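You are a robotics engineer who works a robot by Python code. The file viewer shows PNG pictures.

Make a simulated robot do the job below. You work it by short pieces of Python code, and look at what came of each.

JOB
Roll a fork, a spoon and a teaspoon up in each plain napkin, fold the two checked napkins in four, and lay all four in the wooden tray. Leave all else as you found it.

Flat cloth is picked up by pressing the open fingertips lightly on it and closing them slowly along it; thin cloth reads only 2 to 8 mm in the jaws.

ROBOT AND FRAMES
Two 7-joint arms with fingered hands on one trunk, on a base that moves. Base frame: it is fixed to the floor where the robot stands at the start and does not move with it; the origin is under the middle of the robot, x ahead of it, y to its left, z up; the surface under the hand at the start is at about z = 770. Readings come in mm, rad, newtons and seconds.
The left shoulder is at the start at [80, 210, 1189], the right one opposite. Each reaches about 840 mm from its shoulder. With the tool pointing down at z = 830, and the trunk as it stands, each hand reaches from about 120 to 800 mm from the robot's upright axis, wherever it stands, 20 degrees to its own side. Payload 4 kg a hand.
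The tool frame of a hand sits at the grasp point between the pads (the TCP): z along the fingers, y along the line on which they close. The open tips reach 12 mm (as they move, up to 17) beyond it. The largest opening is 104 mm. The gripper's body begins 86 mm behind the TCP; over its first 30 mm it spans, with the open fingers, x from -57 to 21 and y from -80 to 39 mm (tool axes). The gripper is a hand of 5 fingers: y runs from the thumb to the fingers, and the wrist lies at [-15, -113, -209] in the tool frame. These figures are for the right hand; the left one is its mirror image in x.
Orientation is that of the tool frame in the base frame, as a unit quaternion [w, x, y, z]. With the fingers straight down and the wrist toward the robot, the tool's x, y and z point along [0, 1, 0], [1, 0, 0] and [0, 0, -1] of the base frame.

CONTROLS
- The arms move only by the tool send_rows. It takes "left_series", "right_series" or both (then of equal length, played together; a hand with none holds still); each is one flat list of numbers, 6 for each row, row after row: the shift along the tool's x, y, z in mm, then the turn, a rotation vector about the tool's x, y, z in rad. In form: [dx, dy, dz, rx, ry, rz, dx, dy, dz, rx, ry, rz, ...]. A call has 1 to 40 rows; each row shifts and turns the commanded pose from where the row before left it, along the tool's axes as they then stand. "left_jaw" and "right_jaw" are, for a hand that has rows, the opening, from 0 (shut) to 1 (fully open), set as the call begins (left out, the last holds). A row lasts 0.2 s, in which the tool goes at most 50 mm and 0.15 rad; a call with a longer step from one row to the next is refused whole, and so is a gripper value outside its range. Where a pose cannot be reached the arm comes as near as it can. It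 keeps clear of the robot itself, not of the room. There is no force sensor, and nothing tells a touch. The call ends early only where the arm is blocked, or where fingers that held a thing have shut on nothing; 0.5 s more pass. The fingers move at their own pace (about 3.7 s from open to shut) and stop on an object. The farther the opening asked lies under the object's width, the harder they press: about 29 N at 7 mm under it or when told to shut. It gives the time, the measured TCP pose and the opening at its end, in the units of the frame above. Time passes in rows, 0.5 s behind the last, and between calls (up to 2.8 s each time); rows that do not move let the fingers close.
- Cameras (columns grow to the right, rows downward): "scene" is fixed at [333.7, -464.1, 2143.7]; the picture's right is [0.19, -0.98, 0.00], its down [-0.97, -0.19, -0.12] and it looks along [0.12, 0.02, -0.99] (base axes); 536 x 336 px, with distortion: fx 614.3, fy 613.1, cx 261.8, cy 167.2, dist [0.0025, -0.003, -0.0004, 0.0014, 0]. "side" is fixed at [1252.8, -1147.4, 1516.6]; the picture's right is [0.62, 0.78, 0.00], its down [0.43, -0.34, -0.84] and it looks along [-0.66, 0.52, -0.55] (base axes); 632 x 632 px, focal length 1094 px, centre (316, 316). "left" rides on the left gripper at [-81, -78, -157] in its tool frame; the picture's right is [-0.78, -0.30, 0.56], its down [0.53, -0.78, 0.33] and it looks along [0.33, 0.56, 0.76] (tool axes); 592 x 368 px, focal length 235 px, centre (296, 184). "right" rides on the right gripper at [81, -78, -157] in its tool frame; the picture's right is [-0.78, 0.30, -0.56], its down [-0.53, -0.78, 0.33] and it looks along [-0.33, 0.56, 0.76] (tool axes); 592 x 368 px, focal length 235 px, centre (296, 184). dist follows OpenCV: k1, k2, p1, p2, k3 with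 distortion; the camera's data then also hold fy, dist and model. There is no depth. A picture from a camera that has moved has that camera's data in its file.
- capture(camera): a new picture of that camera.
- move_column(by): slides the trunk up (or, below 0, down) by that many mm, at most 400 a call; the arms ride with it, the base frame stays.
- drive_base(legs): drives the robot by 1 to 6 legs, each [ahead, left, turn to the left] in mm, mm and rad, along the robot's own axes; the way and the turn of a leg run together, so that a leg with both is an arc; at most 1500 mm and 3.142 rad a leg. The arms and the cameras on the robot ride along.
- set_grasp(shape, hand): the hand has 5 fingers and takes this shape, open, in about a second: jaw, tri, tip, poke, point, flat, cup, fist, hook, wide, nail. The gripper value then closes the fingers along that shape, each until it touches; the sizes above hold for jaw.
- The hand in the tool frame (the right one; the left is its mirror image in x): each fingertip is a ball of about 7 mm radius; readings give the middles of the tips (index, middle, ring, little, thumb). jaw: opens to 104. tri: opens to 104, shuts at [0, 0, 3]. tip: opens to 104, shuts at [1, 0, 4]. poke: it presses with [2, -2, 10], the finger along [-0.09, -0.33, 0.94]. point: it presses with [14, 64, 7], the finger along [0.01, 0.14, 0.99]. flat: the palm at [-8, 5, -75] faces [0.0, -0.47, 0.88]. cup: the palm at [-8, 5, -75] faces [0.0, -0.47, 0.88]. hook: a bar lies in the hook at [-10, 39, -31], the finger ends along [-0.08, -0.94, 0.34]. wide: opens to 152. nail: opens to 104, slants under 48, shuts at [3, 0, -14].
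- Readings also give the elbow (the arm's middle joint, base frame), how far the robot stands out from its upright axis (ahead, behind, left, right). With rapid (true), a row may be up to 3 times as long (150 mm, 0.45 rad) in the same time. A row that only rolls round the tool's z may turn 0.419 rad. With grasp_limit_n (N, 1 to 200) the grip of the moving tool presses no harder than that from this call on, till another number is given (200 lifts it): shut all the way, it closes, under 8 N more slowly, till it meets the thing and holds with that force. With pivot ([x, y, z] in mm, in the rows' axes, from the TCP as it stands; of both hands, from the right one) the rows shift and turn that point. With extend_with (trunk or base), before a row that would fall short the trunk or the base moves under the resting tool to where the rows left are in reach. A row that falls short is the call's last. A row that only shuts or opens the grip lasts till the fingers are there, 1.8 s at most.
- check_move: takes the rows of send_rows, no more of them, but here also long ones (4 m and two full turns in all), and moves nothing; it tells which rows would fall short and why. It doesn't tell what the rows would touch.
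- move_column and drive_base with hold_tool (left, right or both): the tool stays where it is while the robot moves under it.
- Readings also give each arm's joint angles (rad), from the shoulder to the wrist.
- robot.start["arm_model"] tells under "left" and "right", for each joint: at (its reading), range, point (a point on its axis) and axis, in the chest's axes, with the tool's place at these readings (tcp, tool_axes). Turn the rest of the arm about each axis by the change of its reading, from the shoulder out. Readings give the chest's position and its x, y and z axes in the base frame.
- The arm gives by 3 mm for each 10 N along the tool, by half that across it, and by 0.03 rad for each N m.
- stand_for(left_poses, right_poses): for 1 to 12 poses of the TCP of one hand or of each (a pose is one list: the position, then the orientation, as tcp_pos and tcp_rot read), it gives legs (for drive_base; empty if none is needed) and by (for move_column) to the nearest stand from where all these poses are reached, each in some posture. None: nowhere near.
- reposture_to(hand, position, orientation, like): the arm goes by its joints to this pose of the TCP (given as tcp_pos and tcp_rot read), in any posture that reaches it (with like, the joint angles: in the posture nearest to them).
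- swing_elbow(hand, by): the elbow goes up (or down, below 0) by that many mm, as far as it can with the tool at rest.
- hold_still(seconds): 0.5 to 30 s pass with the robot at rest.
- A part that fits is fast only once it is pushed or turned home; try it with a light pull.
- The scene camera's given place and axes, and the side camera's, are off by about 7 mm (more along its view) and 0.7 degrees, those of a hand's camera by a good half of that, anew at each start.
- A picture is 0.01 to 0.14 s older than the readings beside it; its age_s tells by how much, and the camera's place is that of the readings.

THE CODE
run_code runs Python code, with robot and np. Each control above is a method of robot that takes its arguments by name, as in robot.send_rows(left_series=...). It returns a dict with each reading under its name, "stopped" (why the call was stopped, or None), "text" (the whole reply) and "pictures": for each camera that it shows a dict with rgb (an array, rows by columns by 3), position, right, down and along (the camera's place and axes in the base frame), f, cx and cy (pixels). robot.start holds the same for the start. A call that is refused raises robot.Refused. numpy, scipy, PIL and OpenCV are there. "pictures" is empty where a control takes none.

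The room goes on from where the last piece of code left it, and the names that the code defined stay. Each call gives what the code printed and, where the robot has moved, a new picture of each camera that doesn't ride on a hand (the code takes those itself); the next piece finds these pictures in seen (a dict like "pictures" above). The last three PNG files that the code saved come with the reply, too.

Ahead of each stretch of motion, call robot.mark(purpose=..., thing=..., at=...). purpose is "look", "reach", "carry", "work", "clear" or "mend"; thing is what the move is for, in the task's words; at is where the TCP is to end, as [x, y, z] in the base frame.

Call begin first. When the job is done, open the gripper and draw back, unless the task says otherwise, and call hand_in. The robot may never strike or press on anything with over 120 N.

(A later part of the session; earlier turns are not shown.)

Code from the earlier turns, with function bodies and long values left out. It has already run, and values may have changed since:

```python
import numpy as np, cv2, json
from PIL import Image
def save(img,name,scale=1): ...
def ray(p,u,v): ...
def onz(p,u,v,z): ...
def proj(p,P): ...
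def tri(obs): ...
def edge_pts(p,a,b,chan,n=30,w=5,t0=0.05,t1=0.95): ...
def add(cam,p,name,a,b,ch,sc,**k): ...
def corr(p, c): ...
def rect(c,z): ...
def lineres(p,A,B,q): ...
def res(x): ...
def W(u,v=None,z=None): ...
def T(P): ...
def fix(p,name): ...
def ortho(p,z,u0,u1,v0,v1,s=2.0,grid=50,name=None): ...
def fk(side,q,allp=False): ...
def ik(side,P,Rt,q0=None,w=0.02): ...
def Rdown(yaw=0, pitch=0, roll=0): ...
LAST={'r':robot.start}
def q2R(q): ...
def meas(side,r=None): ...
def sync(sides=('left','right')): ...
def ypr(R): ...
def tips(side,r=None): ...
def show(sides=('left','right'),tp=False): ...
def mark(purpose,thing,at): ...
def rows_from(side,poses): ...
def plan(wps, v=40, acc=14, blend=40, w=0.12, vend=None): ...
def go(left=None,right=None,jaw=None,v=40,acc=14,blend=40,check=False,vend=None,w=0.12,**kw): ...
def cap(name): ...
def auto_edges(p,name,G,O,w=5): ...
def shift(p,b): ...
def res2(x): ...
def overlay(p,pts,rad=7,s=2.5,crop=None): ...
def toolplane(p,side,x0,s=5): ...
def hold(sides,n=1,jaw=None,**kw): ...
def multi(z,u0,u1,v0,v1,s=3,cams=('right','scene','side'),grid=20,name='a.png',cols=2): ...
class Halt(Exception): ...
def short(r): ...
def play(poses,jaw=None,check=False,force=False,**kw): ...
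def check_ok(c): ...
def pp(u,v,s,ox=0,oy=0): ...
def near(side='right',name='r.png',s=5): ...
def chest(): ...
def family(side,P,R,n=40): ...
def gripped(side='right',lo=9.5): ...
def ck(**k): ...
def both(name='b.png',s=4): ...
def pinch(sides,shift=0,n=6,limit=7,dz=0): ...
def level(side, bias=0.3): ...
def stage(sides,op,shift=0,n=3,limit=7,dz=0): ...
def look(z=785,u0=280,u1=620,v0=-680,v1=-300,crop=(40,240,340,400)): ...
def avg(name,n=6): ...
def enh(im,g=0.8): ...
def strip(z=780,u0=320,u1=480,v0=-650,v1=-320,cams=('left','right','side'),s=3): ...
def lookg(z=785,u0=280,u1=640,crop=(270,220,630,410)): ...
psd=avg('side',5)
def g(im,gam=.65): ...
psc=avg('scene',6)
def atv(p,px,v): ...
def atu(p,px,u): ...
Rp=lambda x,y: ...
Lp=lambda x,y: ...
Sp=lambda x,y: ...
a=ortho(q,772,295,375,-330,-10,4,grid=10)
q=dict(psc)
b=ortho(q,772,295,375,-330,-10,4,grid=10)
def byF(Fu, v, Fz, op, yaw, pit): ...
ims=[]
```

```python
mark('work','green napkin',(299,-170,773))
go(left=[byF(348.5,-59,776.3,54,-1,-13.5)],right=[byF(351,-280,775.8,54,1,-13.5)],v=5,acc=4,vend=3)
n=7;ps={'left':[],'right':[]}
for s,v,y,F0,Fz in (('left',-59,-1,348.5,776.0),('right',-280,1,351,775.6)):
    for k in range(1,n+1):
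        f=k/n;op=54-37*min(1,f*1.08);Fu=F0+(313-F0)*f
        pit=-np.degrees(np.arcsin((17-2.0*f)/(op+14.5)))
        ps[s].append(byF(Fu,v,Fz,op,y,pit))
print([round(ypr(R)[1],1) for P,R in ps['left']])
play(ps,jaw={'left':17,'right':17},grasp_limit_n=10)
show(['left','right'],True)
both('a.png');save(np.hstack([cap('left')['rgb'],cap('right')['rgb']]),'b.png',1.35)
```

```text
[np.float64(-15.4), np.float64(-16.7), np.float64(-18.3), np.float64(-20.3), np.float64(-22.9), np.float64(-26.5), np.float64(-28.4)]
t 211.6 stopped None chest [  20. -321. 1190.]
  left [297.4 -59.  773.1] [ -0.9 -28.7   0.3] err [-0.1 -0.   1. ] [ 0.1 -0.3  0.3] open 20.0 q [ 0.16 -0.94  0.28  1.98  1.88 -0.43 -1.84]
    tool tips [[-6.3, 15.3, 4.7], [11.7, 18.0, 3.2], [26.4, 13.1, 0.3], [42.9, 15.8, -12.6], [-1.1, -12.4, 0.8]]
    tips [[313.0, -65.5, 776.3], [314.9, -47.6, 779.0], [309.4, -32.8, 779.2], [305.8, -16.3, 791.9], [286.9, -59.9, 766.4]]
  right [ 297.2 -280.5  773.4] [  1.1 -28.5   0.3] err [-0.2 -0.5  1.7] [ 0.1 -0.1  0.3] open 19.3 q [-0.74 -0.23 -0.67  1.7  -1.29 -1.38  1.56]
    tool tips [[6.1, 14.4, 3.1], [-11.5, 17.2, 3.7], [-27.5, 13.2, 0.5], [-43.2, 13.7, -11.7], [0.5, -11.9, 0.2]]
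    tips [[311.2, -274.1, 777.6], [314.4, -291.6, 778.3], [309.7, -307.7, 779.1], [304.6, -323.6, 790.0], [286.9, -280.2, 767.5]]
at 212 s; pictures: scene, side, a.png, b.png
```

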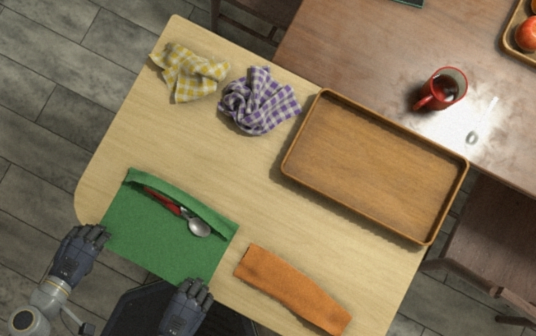

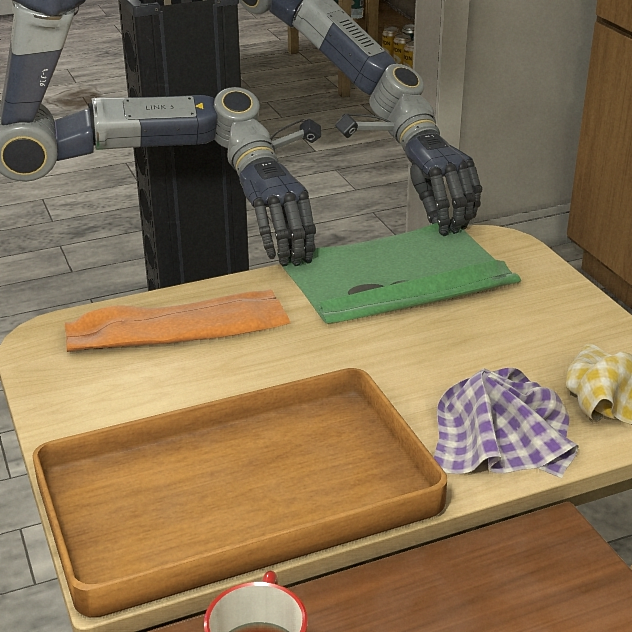

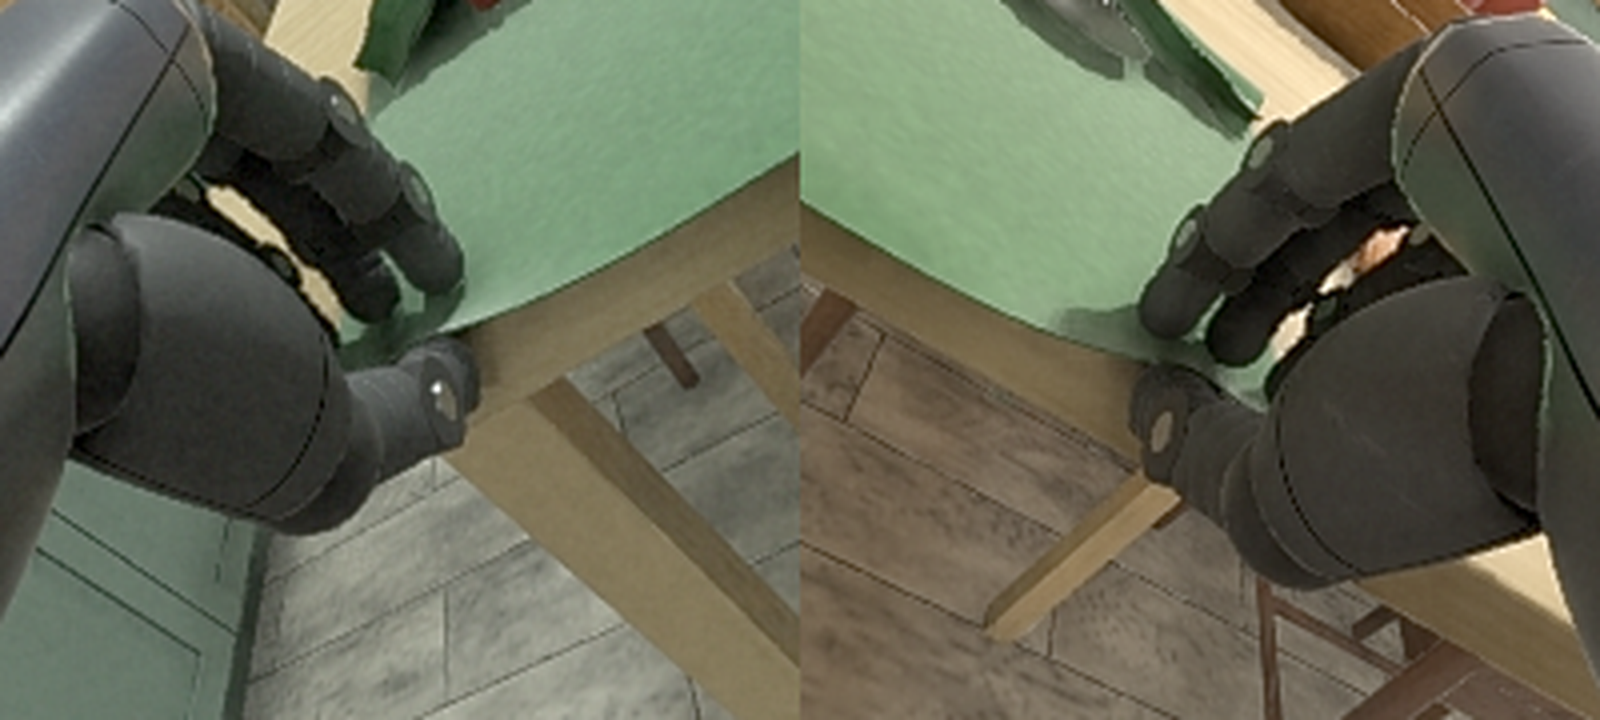

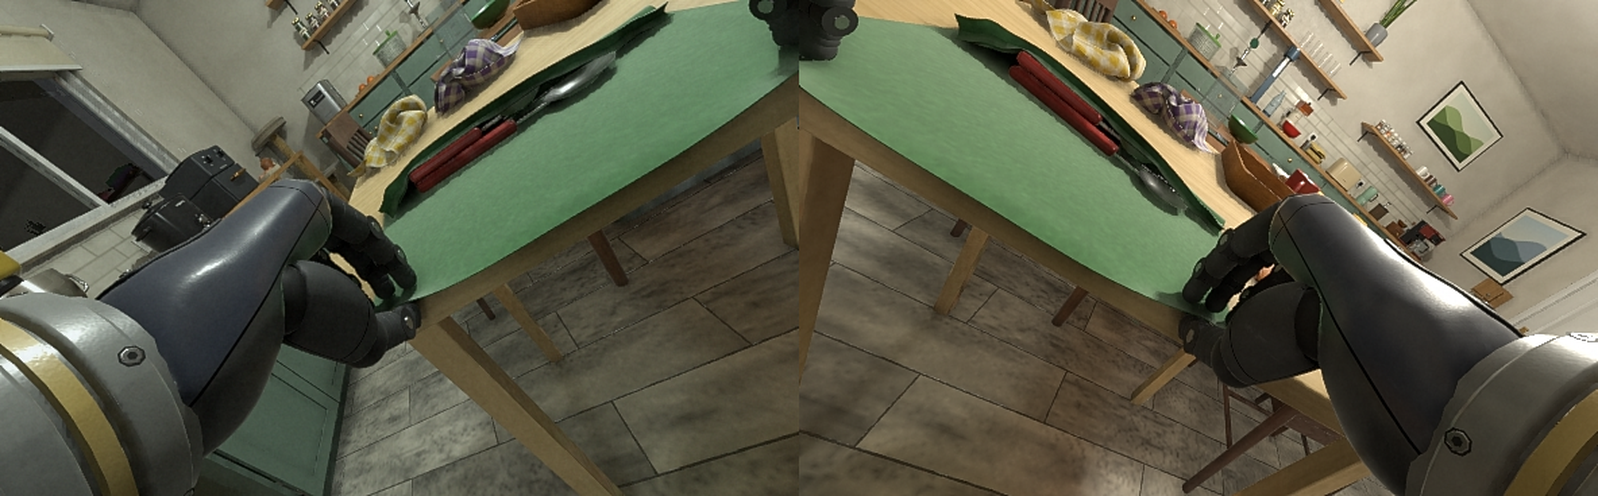

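```python
pl=avg('left',5);pr=avg('right',5)
def zoom(p,c,s=9,gam=.55): 
    im=g(p['rgb'][c[1]:c[3],c[0]:c[2]],gam);return np.array(Image.fromarray(im).resize((im.shape[1]*s,im.shape[0]*s),Image.LANCZOS))
save(np.hstack([zoom(pl,(262,190,352,270)),zoom(pr,(240,190,330,270))]),'b.png')
Image.fromarray(np.vstack([ortho(p,771.5,265,340,-330,-10,4,grid=10) for p in (pl,pr)])).save('a.png')
print(LAST['r']['text'])
```

```text
time: 211.6
left_tcp_pos: [269.1, -139.7, 773.1]
left_tcp_rot: [0.198, 0.779, 0.576, 0.149]
left_opening: 20.0
left_shape: jaw
left_fingertips: [[-6.3, 15.3, 4.7], [11.7, 18.0, 3.2], [26.4, 13.1, 0.3], [42.9, 15.8, -12.6], [-1.1, -12.4, 0.8]]
left_joint angles: [0.162, -0.935, 0.278, 1.981, 1.876, -0.428, -1.838]
left_elbow: [-188.0, -110.0, 1027.0]
right_tcp_pos: [207.1, -352.3, 773.4]
right_tcp_rot: [0.194, 0.769, 0.59, 0.152]
right_opening: 19.3
right_shape: jaw
right_fingertips: [[6.1, 14.4, 3.1], [-11.5, 17.2, 3.7], [-27.5, 13.2, 0.5], [-43.2, 13.7, -11.7], [0.5, -11.9, 0.2]]
right_joint angles: [-0.74, -0.234, -0.67, 1.695, -1.292, -1.382, 1.555]
right_elbow: [-120.0, -587.0, 901.0]
left joints allow a turn about the tool's z of: [4.363, -0.175]
right joints allow a turn about the tool's z of: [0.698, -3.665]
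trunk travel left (down, up): [-564.0, 276.0]
robot x, y, heading: [-68.8, -313.9, -0.275]
stands out: [320.0, 270.0, 330.0, 340.0]
chest position: [-70.1, -313.6, 1189.6]
chest axes: [[0.9625, -0.2713, -0.0001], [0.2713, 0.9625, -0.0001], [0.0001, 0.0001, 1.0]]
at 212 s; pictures: b.png, a.png
```

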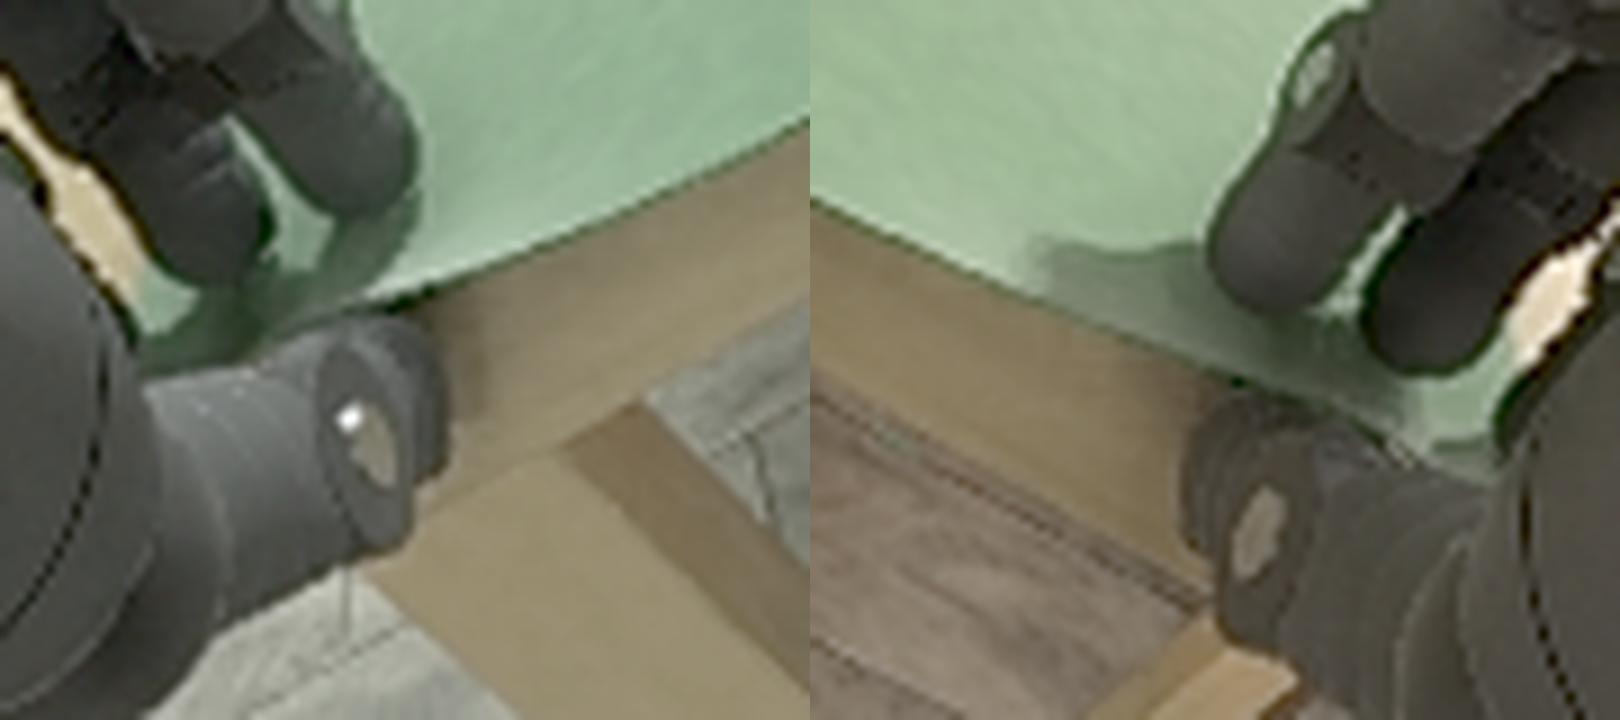

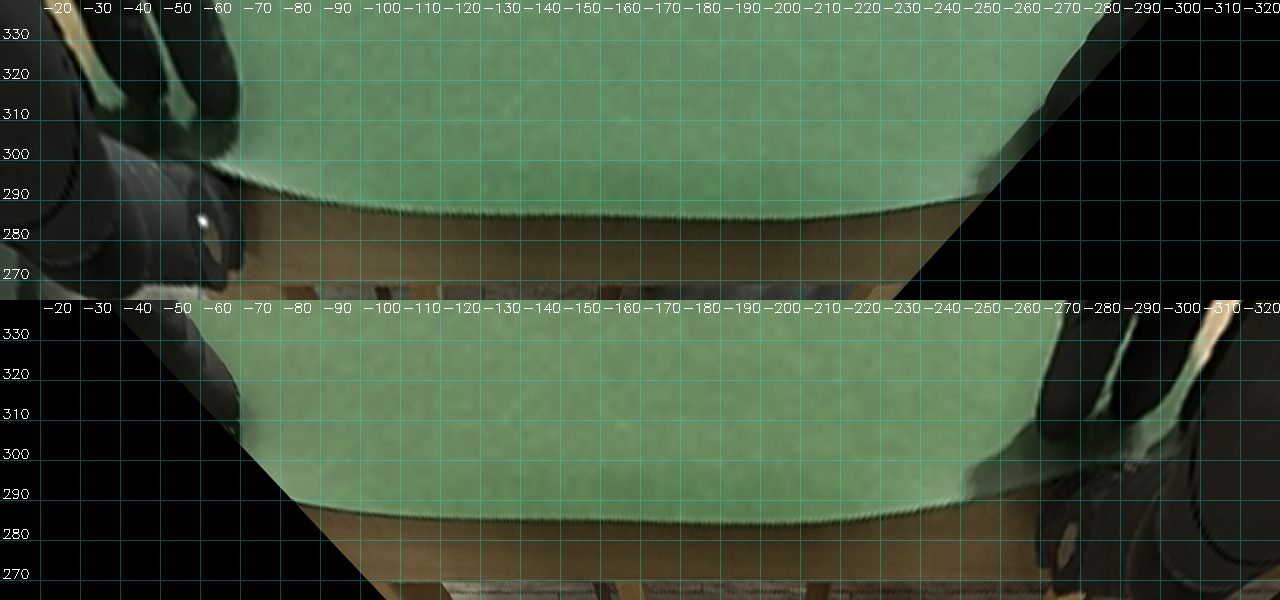

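```python
mark('work','green napkin',(303,-170,783))
n=7;ps={'left':[],'right':[]}
for s,v,y in (('left',-59,-1),('right',-280,1)):
    for k in range(1,n+1):
        f=k/n;op=17*max(0,1-f*1.15);pit=-28.4+26*f**0.85
        ps[s].append(byF(313-3.5*f,v,776.2+3.0*f,op,y,pit))
print([P.round(1) for P,R in ps['left']])
play(ps,jaw={'left':0,'right':0},grasp_limit_n=7)
show(['left','right'],True)
both('a.png');save(np.hstack([cap('left')['rgb'],cap('right')['rgb']]),'b.png',1.35)
```

```text
[array([298. , -59. , 774.7]), array([298.7, -59. , 776.6]), array([299.5, -59. , 778.3]), array([300.5, -59. , 779.7]), array([301.5, -59. , 781. ]), array([302.5, -59. , 782.1]), array([302.3, -59. , 782.9])]
t 214.2 stopped None chest [  21. -320. 1190.]
  left [302.  -58.6 782.3] [-1.  -2.5 -0. ] err [-0.4  0.4 -0.6] [ 0.  -0.1 -0. ] open 4.7 q [ 0.2  -0.67  0.25  2.23  0.48 -0.95 -0.52]
    tool tips [[-5.4, 6.7, 3.6], [11.7, 8.1, 3.0], [27.0, 2.8, -0.3], [43.2, 4.6, -12.2], [-0.3, -6.3, 1.1]]
    tips [[308.7, -64.1, 779.0], [310.4, -47.1, 779.7], [305.2, -31.7, 782.7], [306.8, -15.5, 794.7], [295.7, -58.8, 780.9]]
  right [ 302.5 -280.1  783.4] [ 1.3 -2.4  0.1] err [ 0.2 -0.1  0.5] [0.3 0.  0.1] open 6.1 q [-0.6  -0.08 -0.6   1.9  -0.68 -1.53  1.1 ]
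    tool tips [[6.2, 6.6, 2.8], [-10.6, 9.2, 3.3], [-28.6, 4.4, 0.6], [-41.7, 6.1, -12.3], [1.2, -6.7, 1.5]]
    tips [[309.1, -273.7, 780.9], [312.1, -290.4, 780.5], [307.6, -308.6, 782.9], [309.0, -321.6, 795.9], [295.9, -279.0, 781.6]]
at 214 s; pictures: scene, side, a.png, b.png
```

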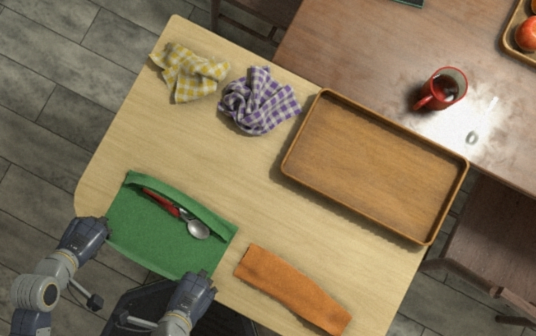

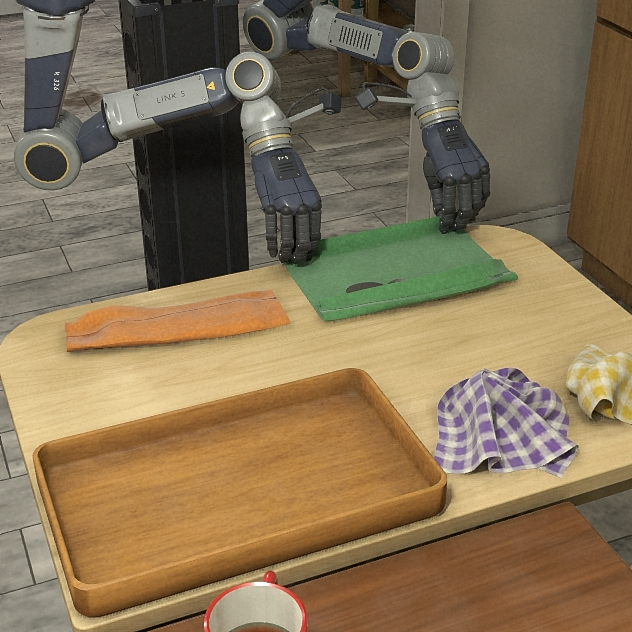

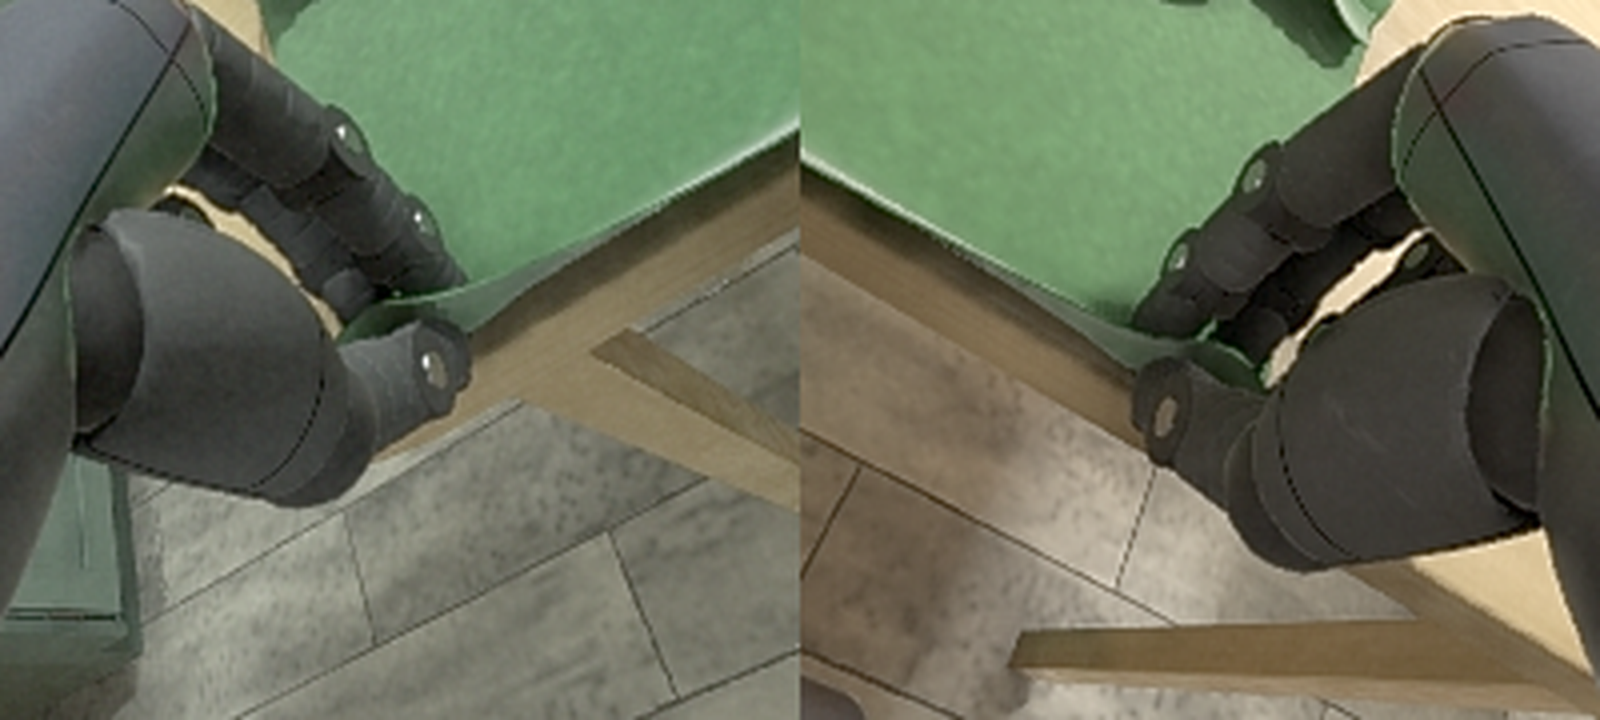

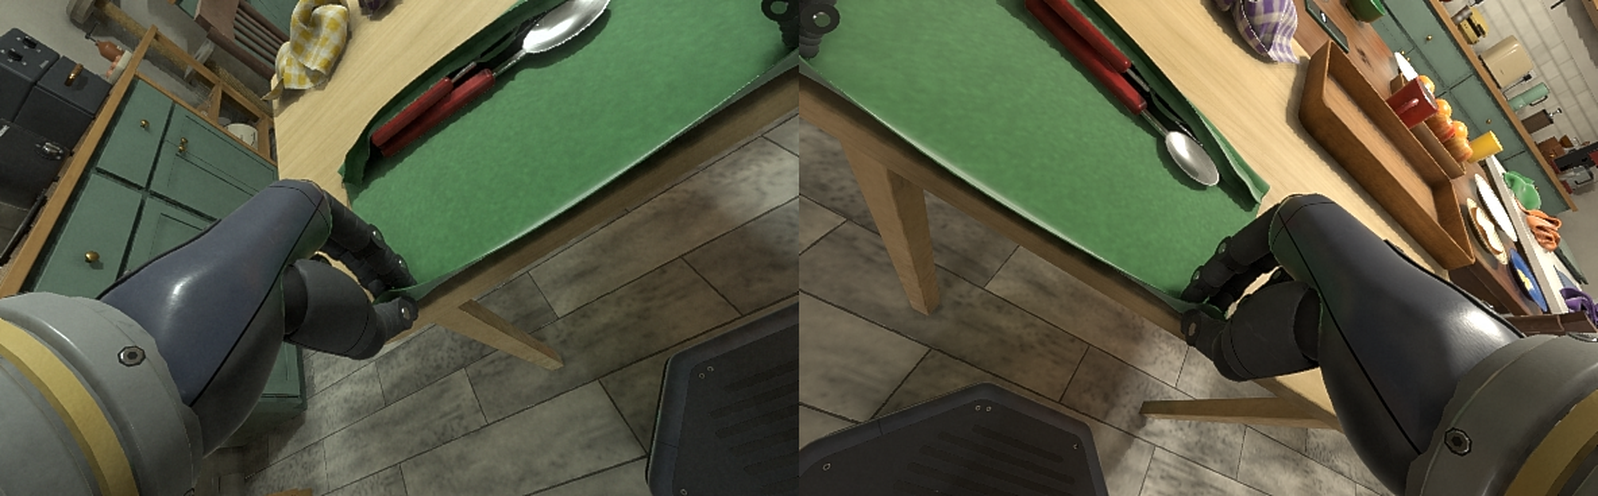

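```python
mark('work','green napkin',(428,-170,900))
def pair(pts,vl,vr,yl=-1,yr=1):
    return dict(left=[((u,vl,z),Rdown(yl,p)) for u,z,p in pts],right=[((u,vr,z),Rdown(yr,p)) for u,z,p in pts])
go(**pair([(305,797,-2),(320,835,0),(355,874,3),(398,896,6),(428,901,9)],-60,-279),v=16,acc=4,blend=25,w=0.08,vend=4)
show(['left','right'],False)
lookg(crop=(270,170,630,360))
```

```text
t 218.5 stopped None chest [  22. -320. 1190.]
  left [427.1 -59.8 900.6] [-0.8  8.7  0.2] err [-0.9  0.2 -0.4] [ 0.2 -0.3  0.2] open 4.6 q [ 0.08  0.28  0.19  2.1   0.09 -1.9  -0.25]
  right [ 428.5 -279.6  900.9] [1.3 9.1 0.4] err [ 0.5 -0.6 -0.1] [0.3 0.1 0.4] open 5.0 q [-0.45  0.52 -0.37  1.79 -0.17 -1.92  0.72]
at 218 s; pictures: scene, side, a.png, d.png, b.png
```

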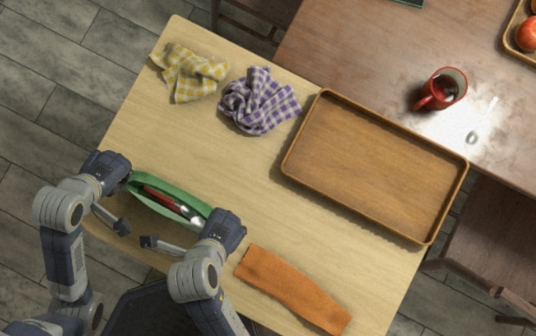

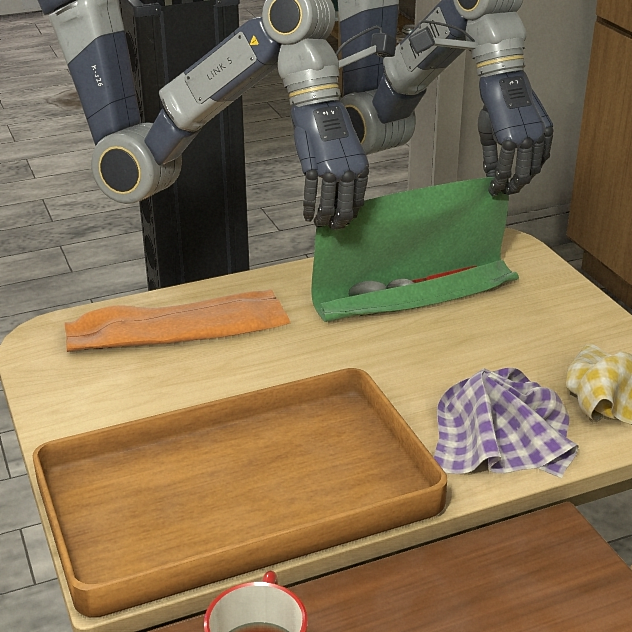

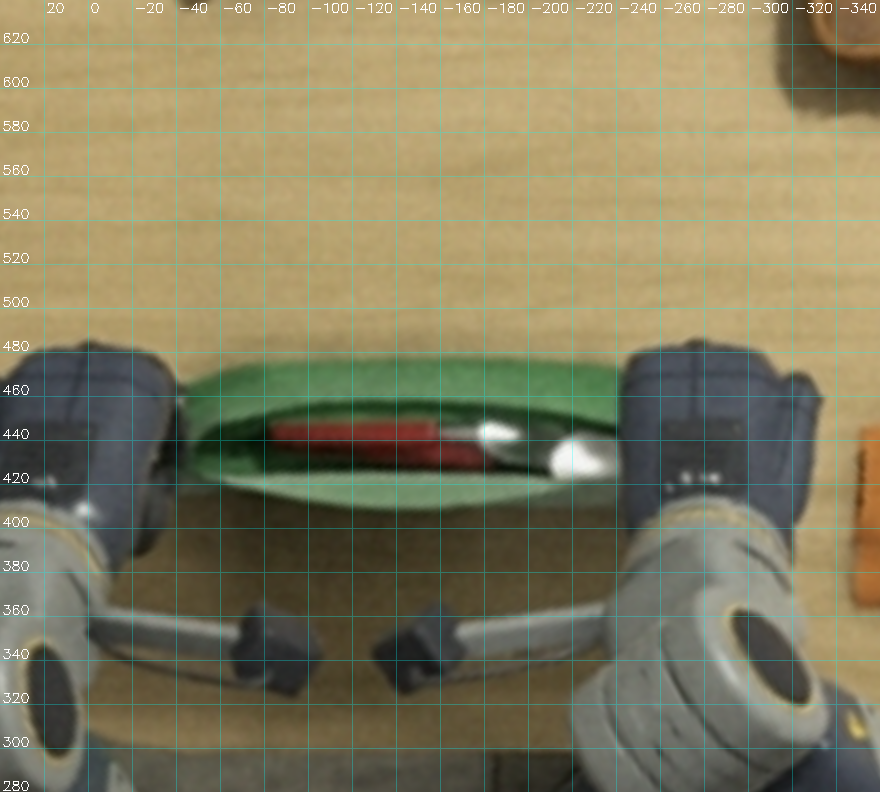

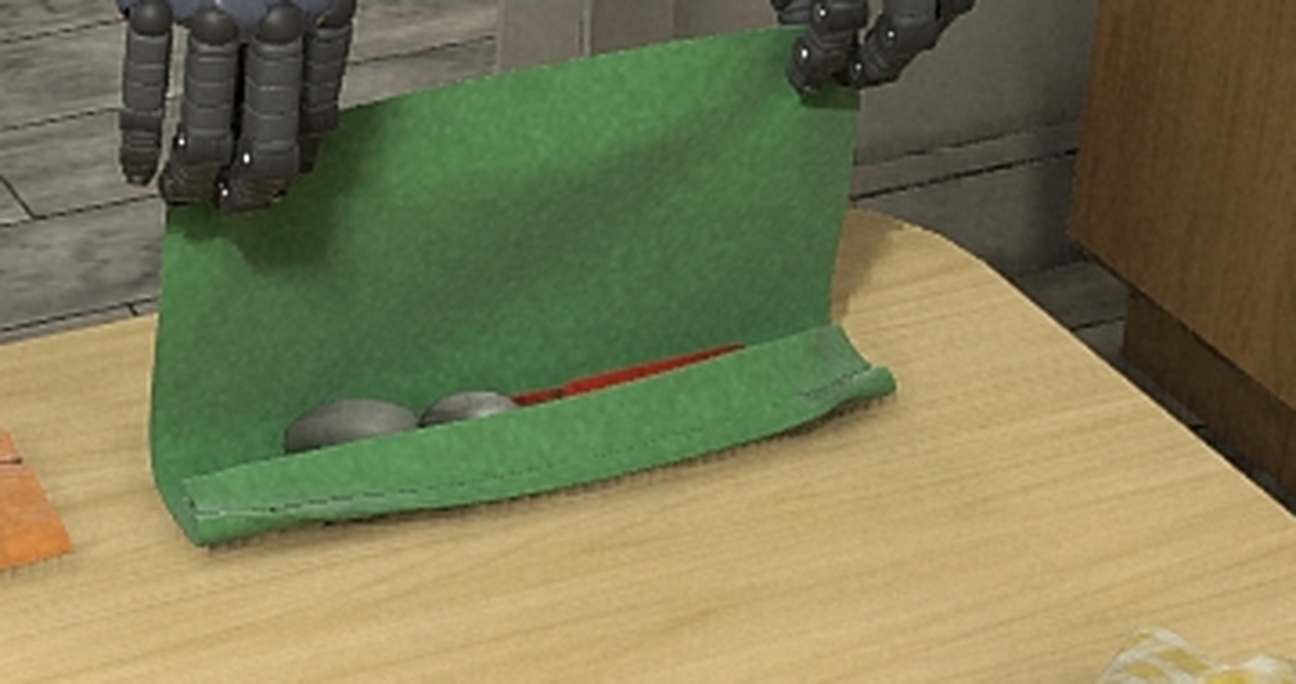

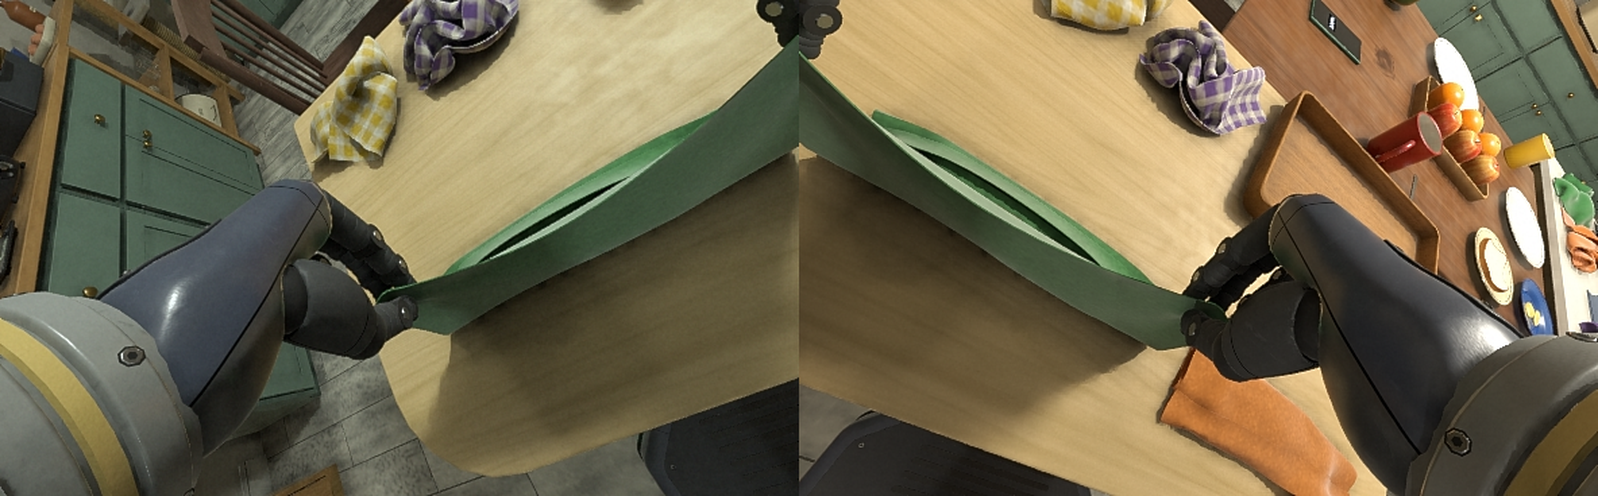

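```python
pl=avg('left',5);pr=avg('right',5);psd=avg('side',6);psc=avg('scene',6)
q=dict(psc);q['rgb']=enh(psc['rgb'])
ortho(q,790,390,510,-330,-10,4.2,grid=10,name='a.png')
save(np.hstack([zoom(pl,(320,70,540,220),4,.7),zoom(pr,(40,70,260,220),4,.7)]),'b.png')
save(enh(psd['rgb'][245:335,300:540]),'d.png',6)
print(T(pl['position']),T(pr['position']))
```

```text
[ 369.616 -140.953 1067.598] [ 376.711 -198.515 1068.511]
at 218 s; pictures: a.png, b.png, d.png
```

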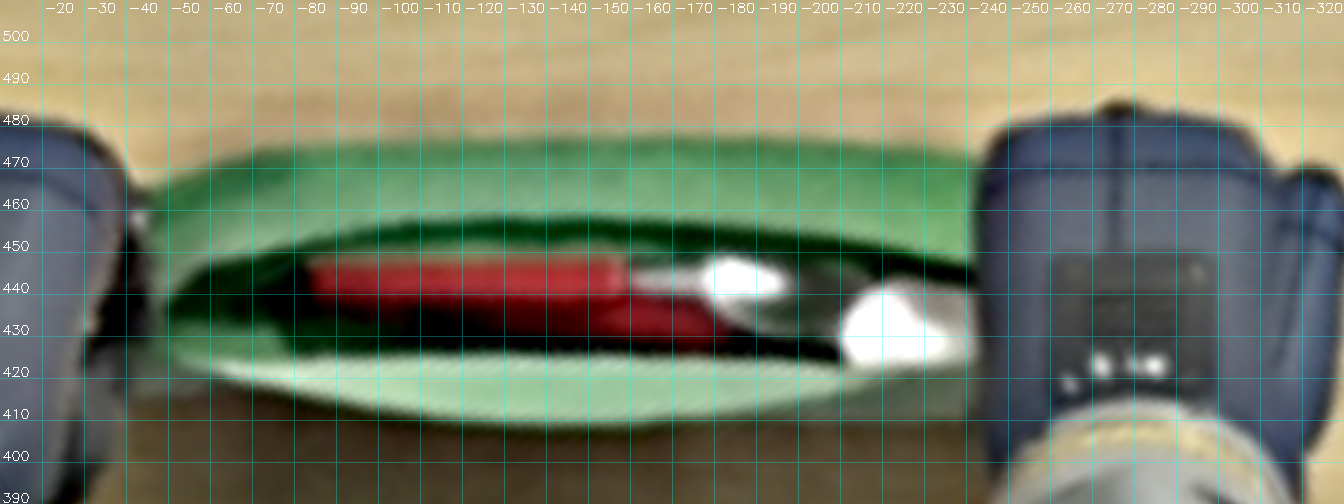

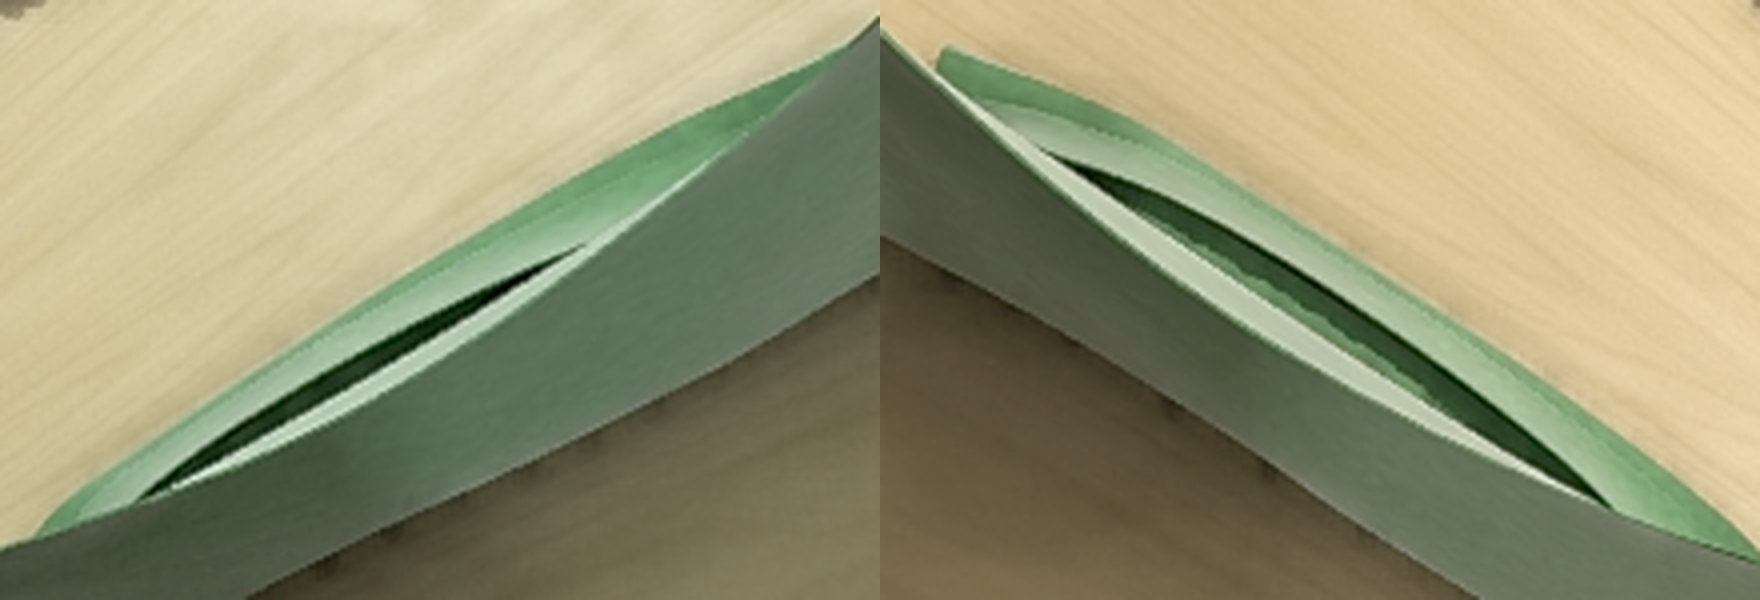

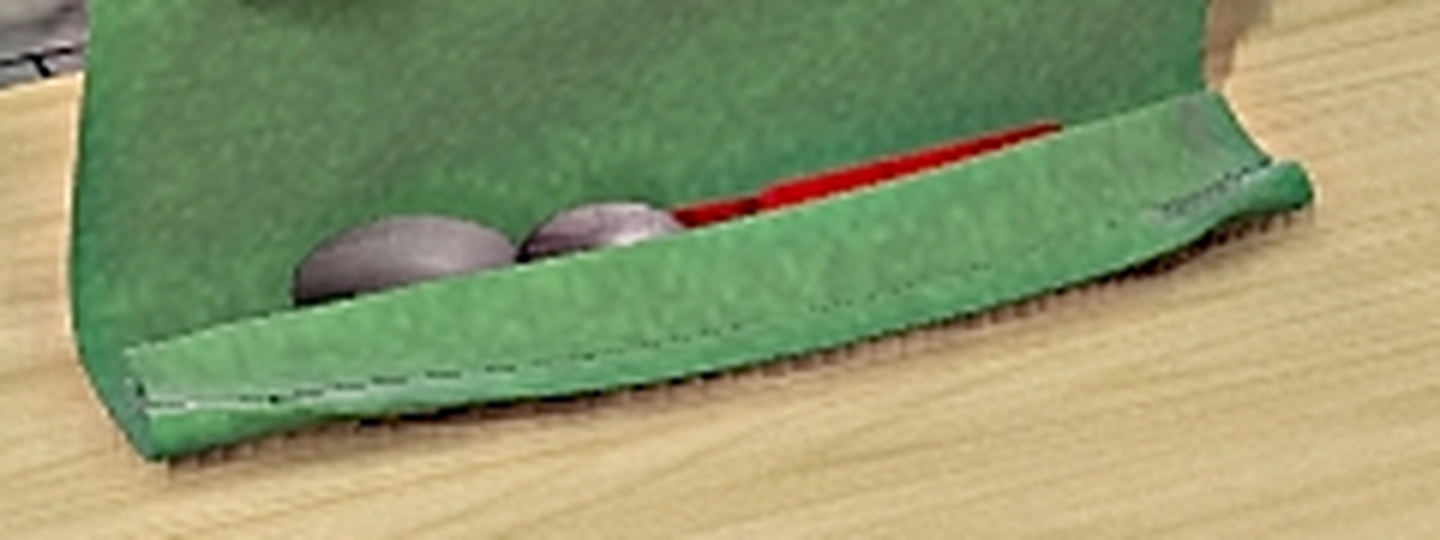

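```python
mark('work','green napkin',(521,-170,793))
L=[((462,-60,893),Rdown(-1,13)),((498,-60,868),Rdown(-1,17)),((522,-60,830),Rdown(-1,20)),((525,-60,793),Rdown(-1,20))]
Rr=[((460,-279,893),Rdown(1,13)),((494,-279,868),Rdown(1,17)),((516,-279,830),Rdown(1,20)),((518,-279,793),Rdown(1,20))]
go(left=L,right=Rr,v=14,acc=4,blend=25,w=0.08,vend=4)
show(['left','right'],False)
lookg(crop=(270,200,630,390))
```

```text
t 221.6 stopped None chest [  23. -320. 1190.]
  left [524.7 -59.2 792.7] [-0.9 19.7  0.1] err [-0.3  0.8 -0.3] [ 0.1 -0.3  0.1] open 4.6 q [ 0.06  0.47  0.14  1.44  0.   -1.61 -0.22]
  right [ 518.2 -278.6  792.5] [ 1.2 20.1  0.3] err [ 0.2  0.4 -0.5] [0.2 0.1 0.3] open 5.0 q [-0.39  0.64 -0.26  1.2  -0.01 -1.57  0.61]
at 222 s; pictures: scene, side, a.png, d.png, b.png
```

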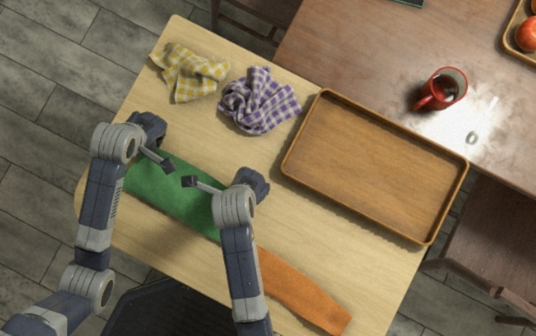

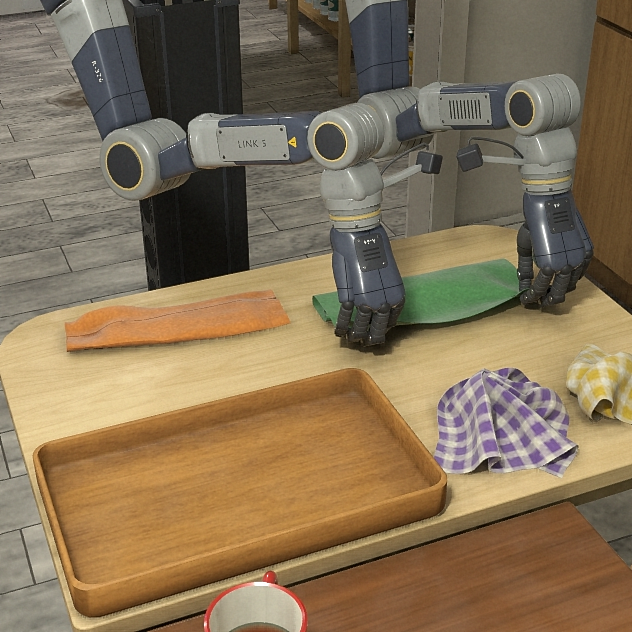

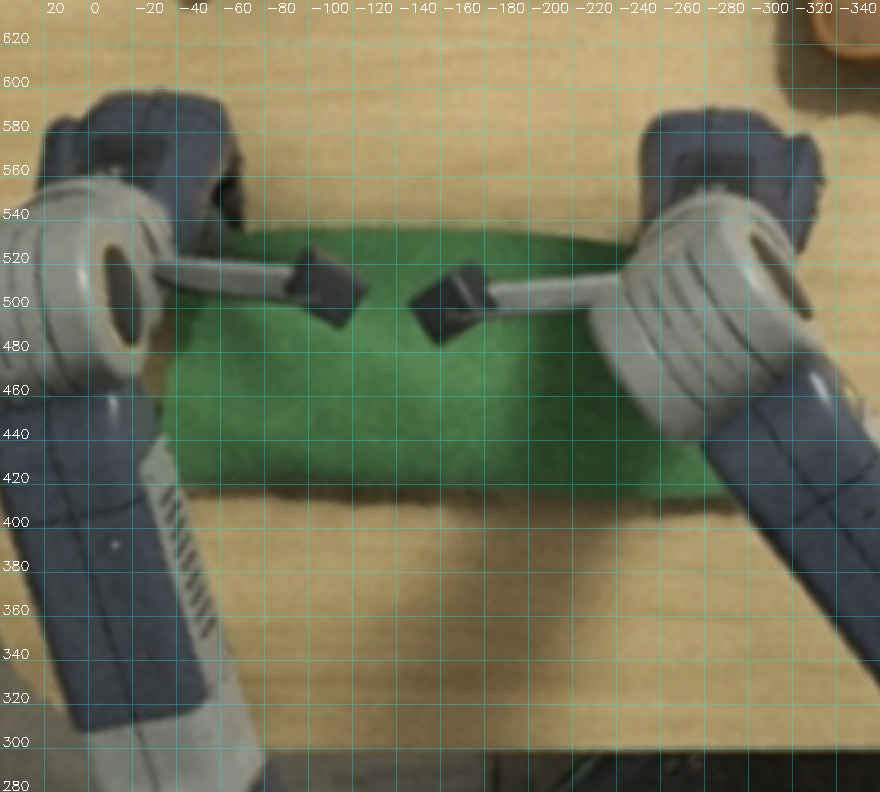

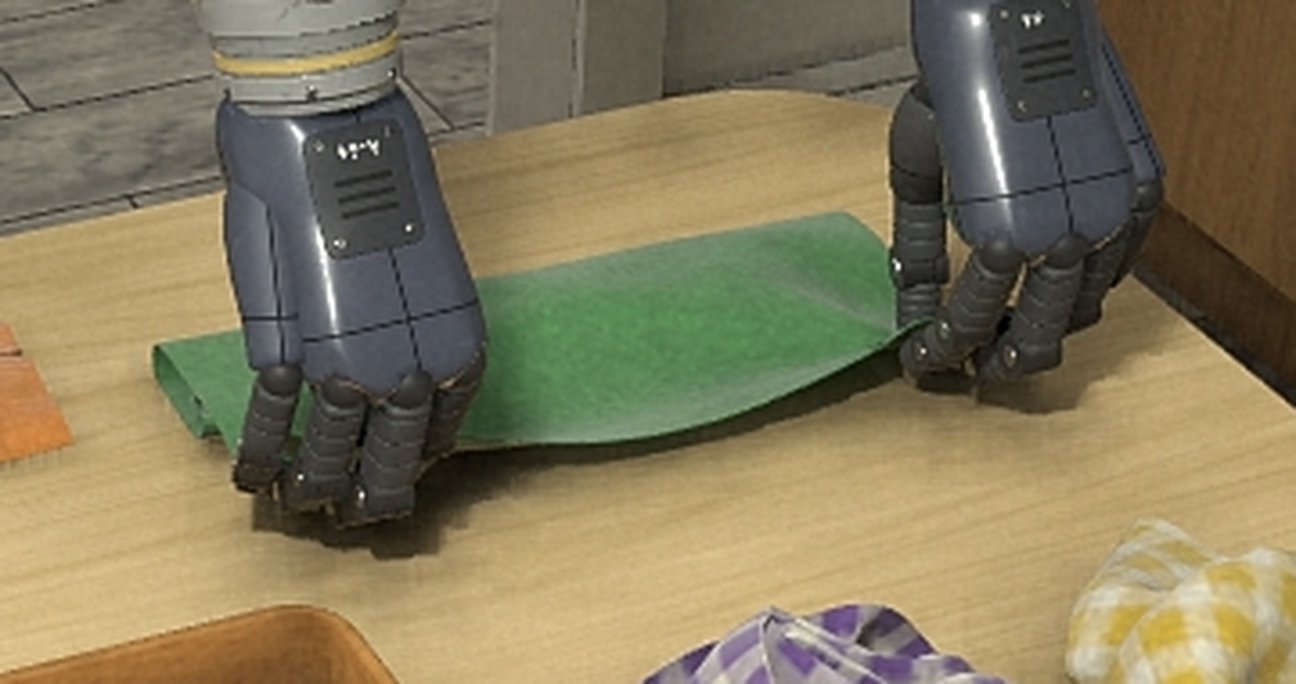

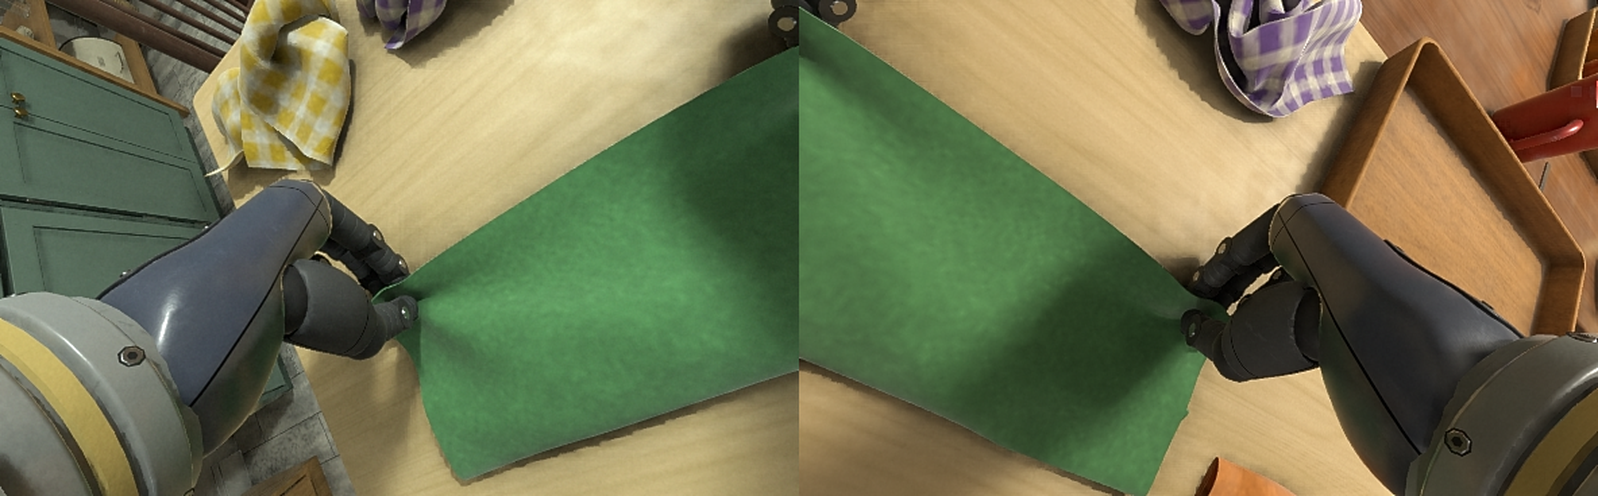

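```python
mark('work','green napkin',(538,-170,791))
go(left=[((541,-59.5,791),None)],right=[((535,-279.5,791),None)],v=5,acc=3,vend=3)
show(['left','right'],False)
pl=avg('left',3);pr=avg('right',3);psd=avg('side',4)
for p in (pl,pr): p['rgb']=enh(p['rgb'])
Image.fromarray(np.vstack([ortho(p,780,395,565,-330,-10,3,grid=20) for p in (pl,pr)])).save('a.png')
save(enh(psd['rgb'][245:355,300:560]),'d.png',5.5)
Y1=pl;P1=pr
```

```text
t 223.8 stopped None chest [  23. -320. 1190.]
  left [540.2 -58.9 791.6] [-0.9 19.7  0.1] err [-0.8  0.6  0.6] [ 0.1 -0.3  0.1] open 4.6 q [ 0.06  0.51  0.14  1.37 -0.   -1.58 -0.22]
  right [ 535.8 -279.2  790.6] [ 1.2 20.   0.2] err [ 0.8  0.3 -0.4] [0.2 0.  0.2] open 5.0 q [-0.38  0.68 -0.26  1.12  0.   -1.53  0.59]
at 224 s; pictures: scene, side, a.png, d.png
```

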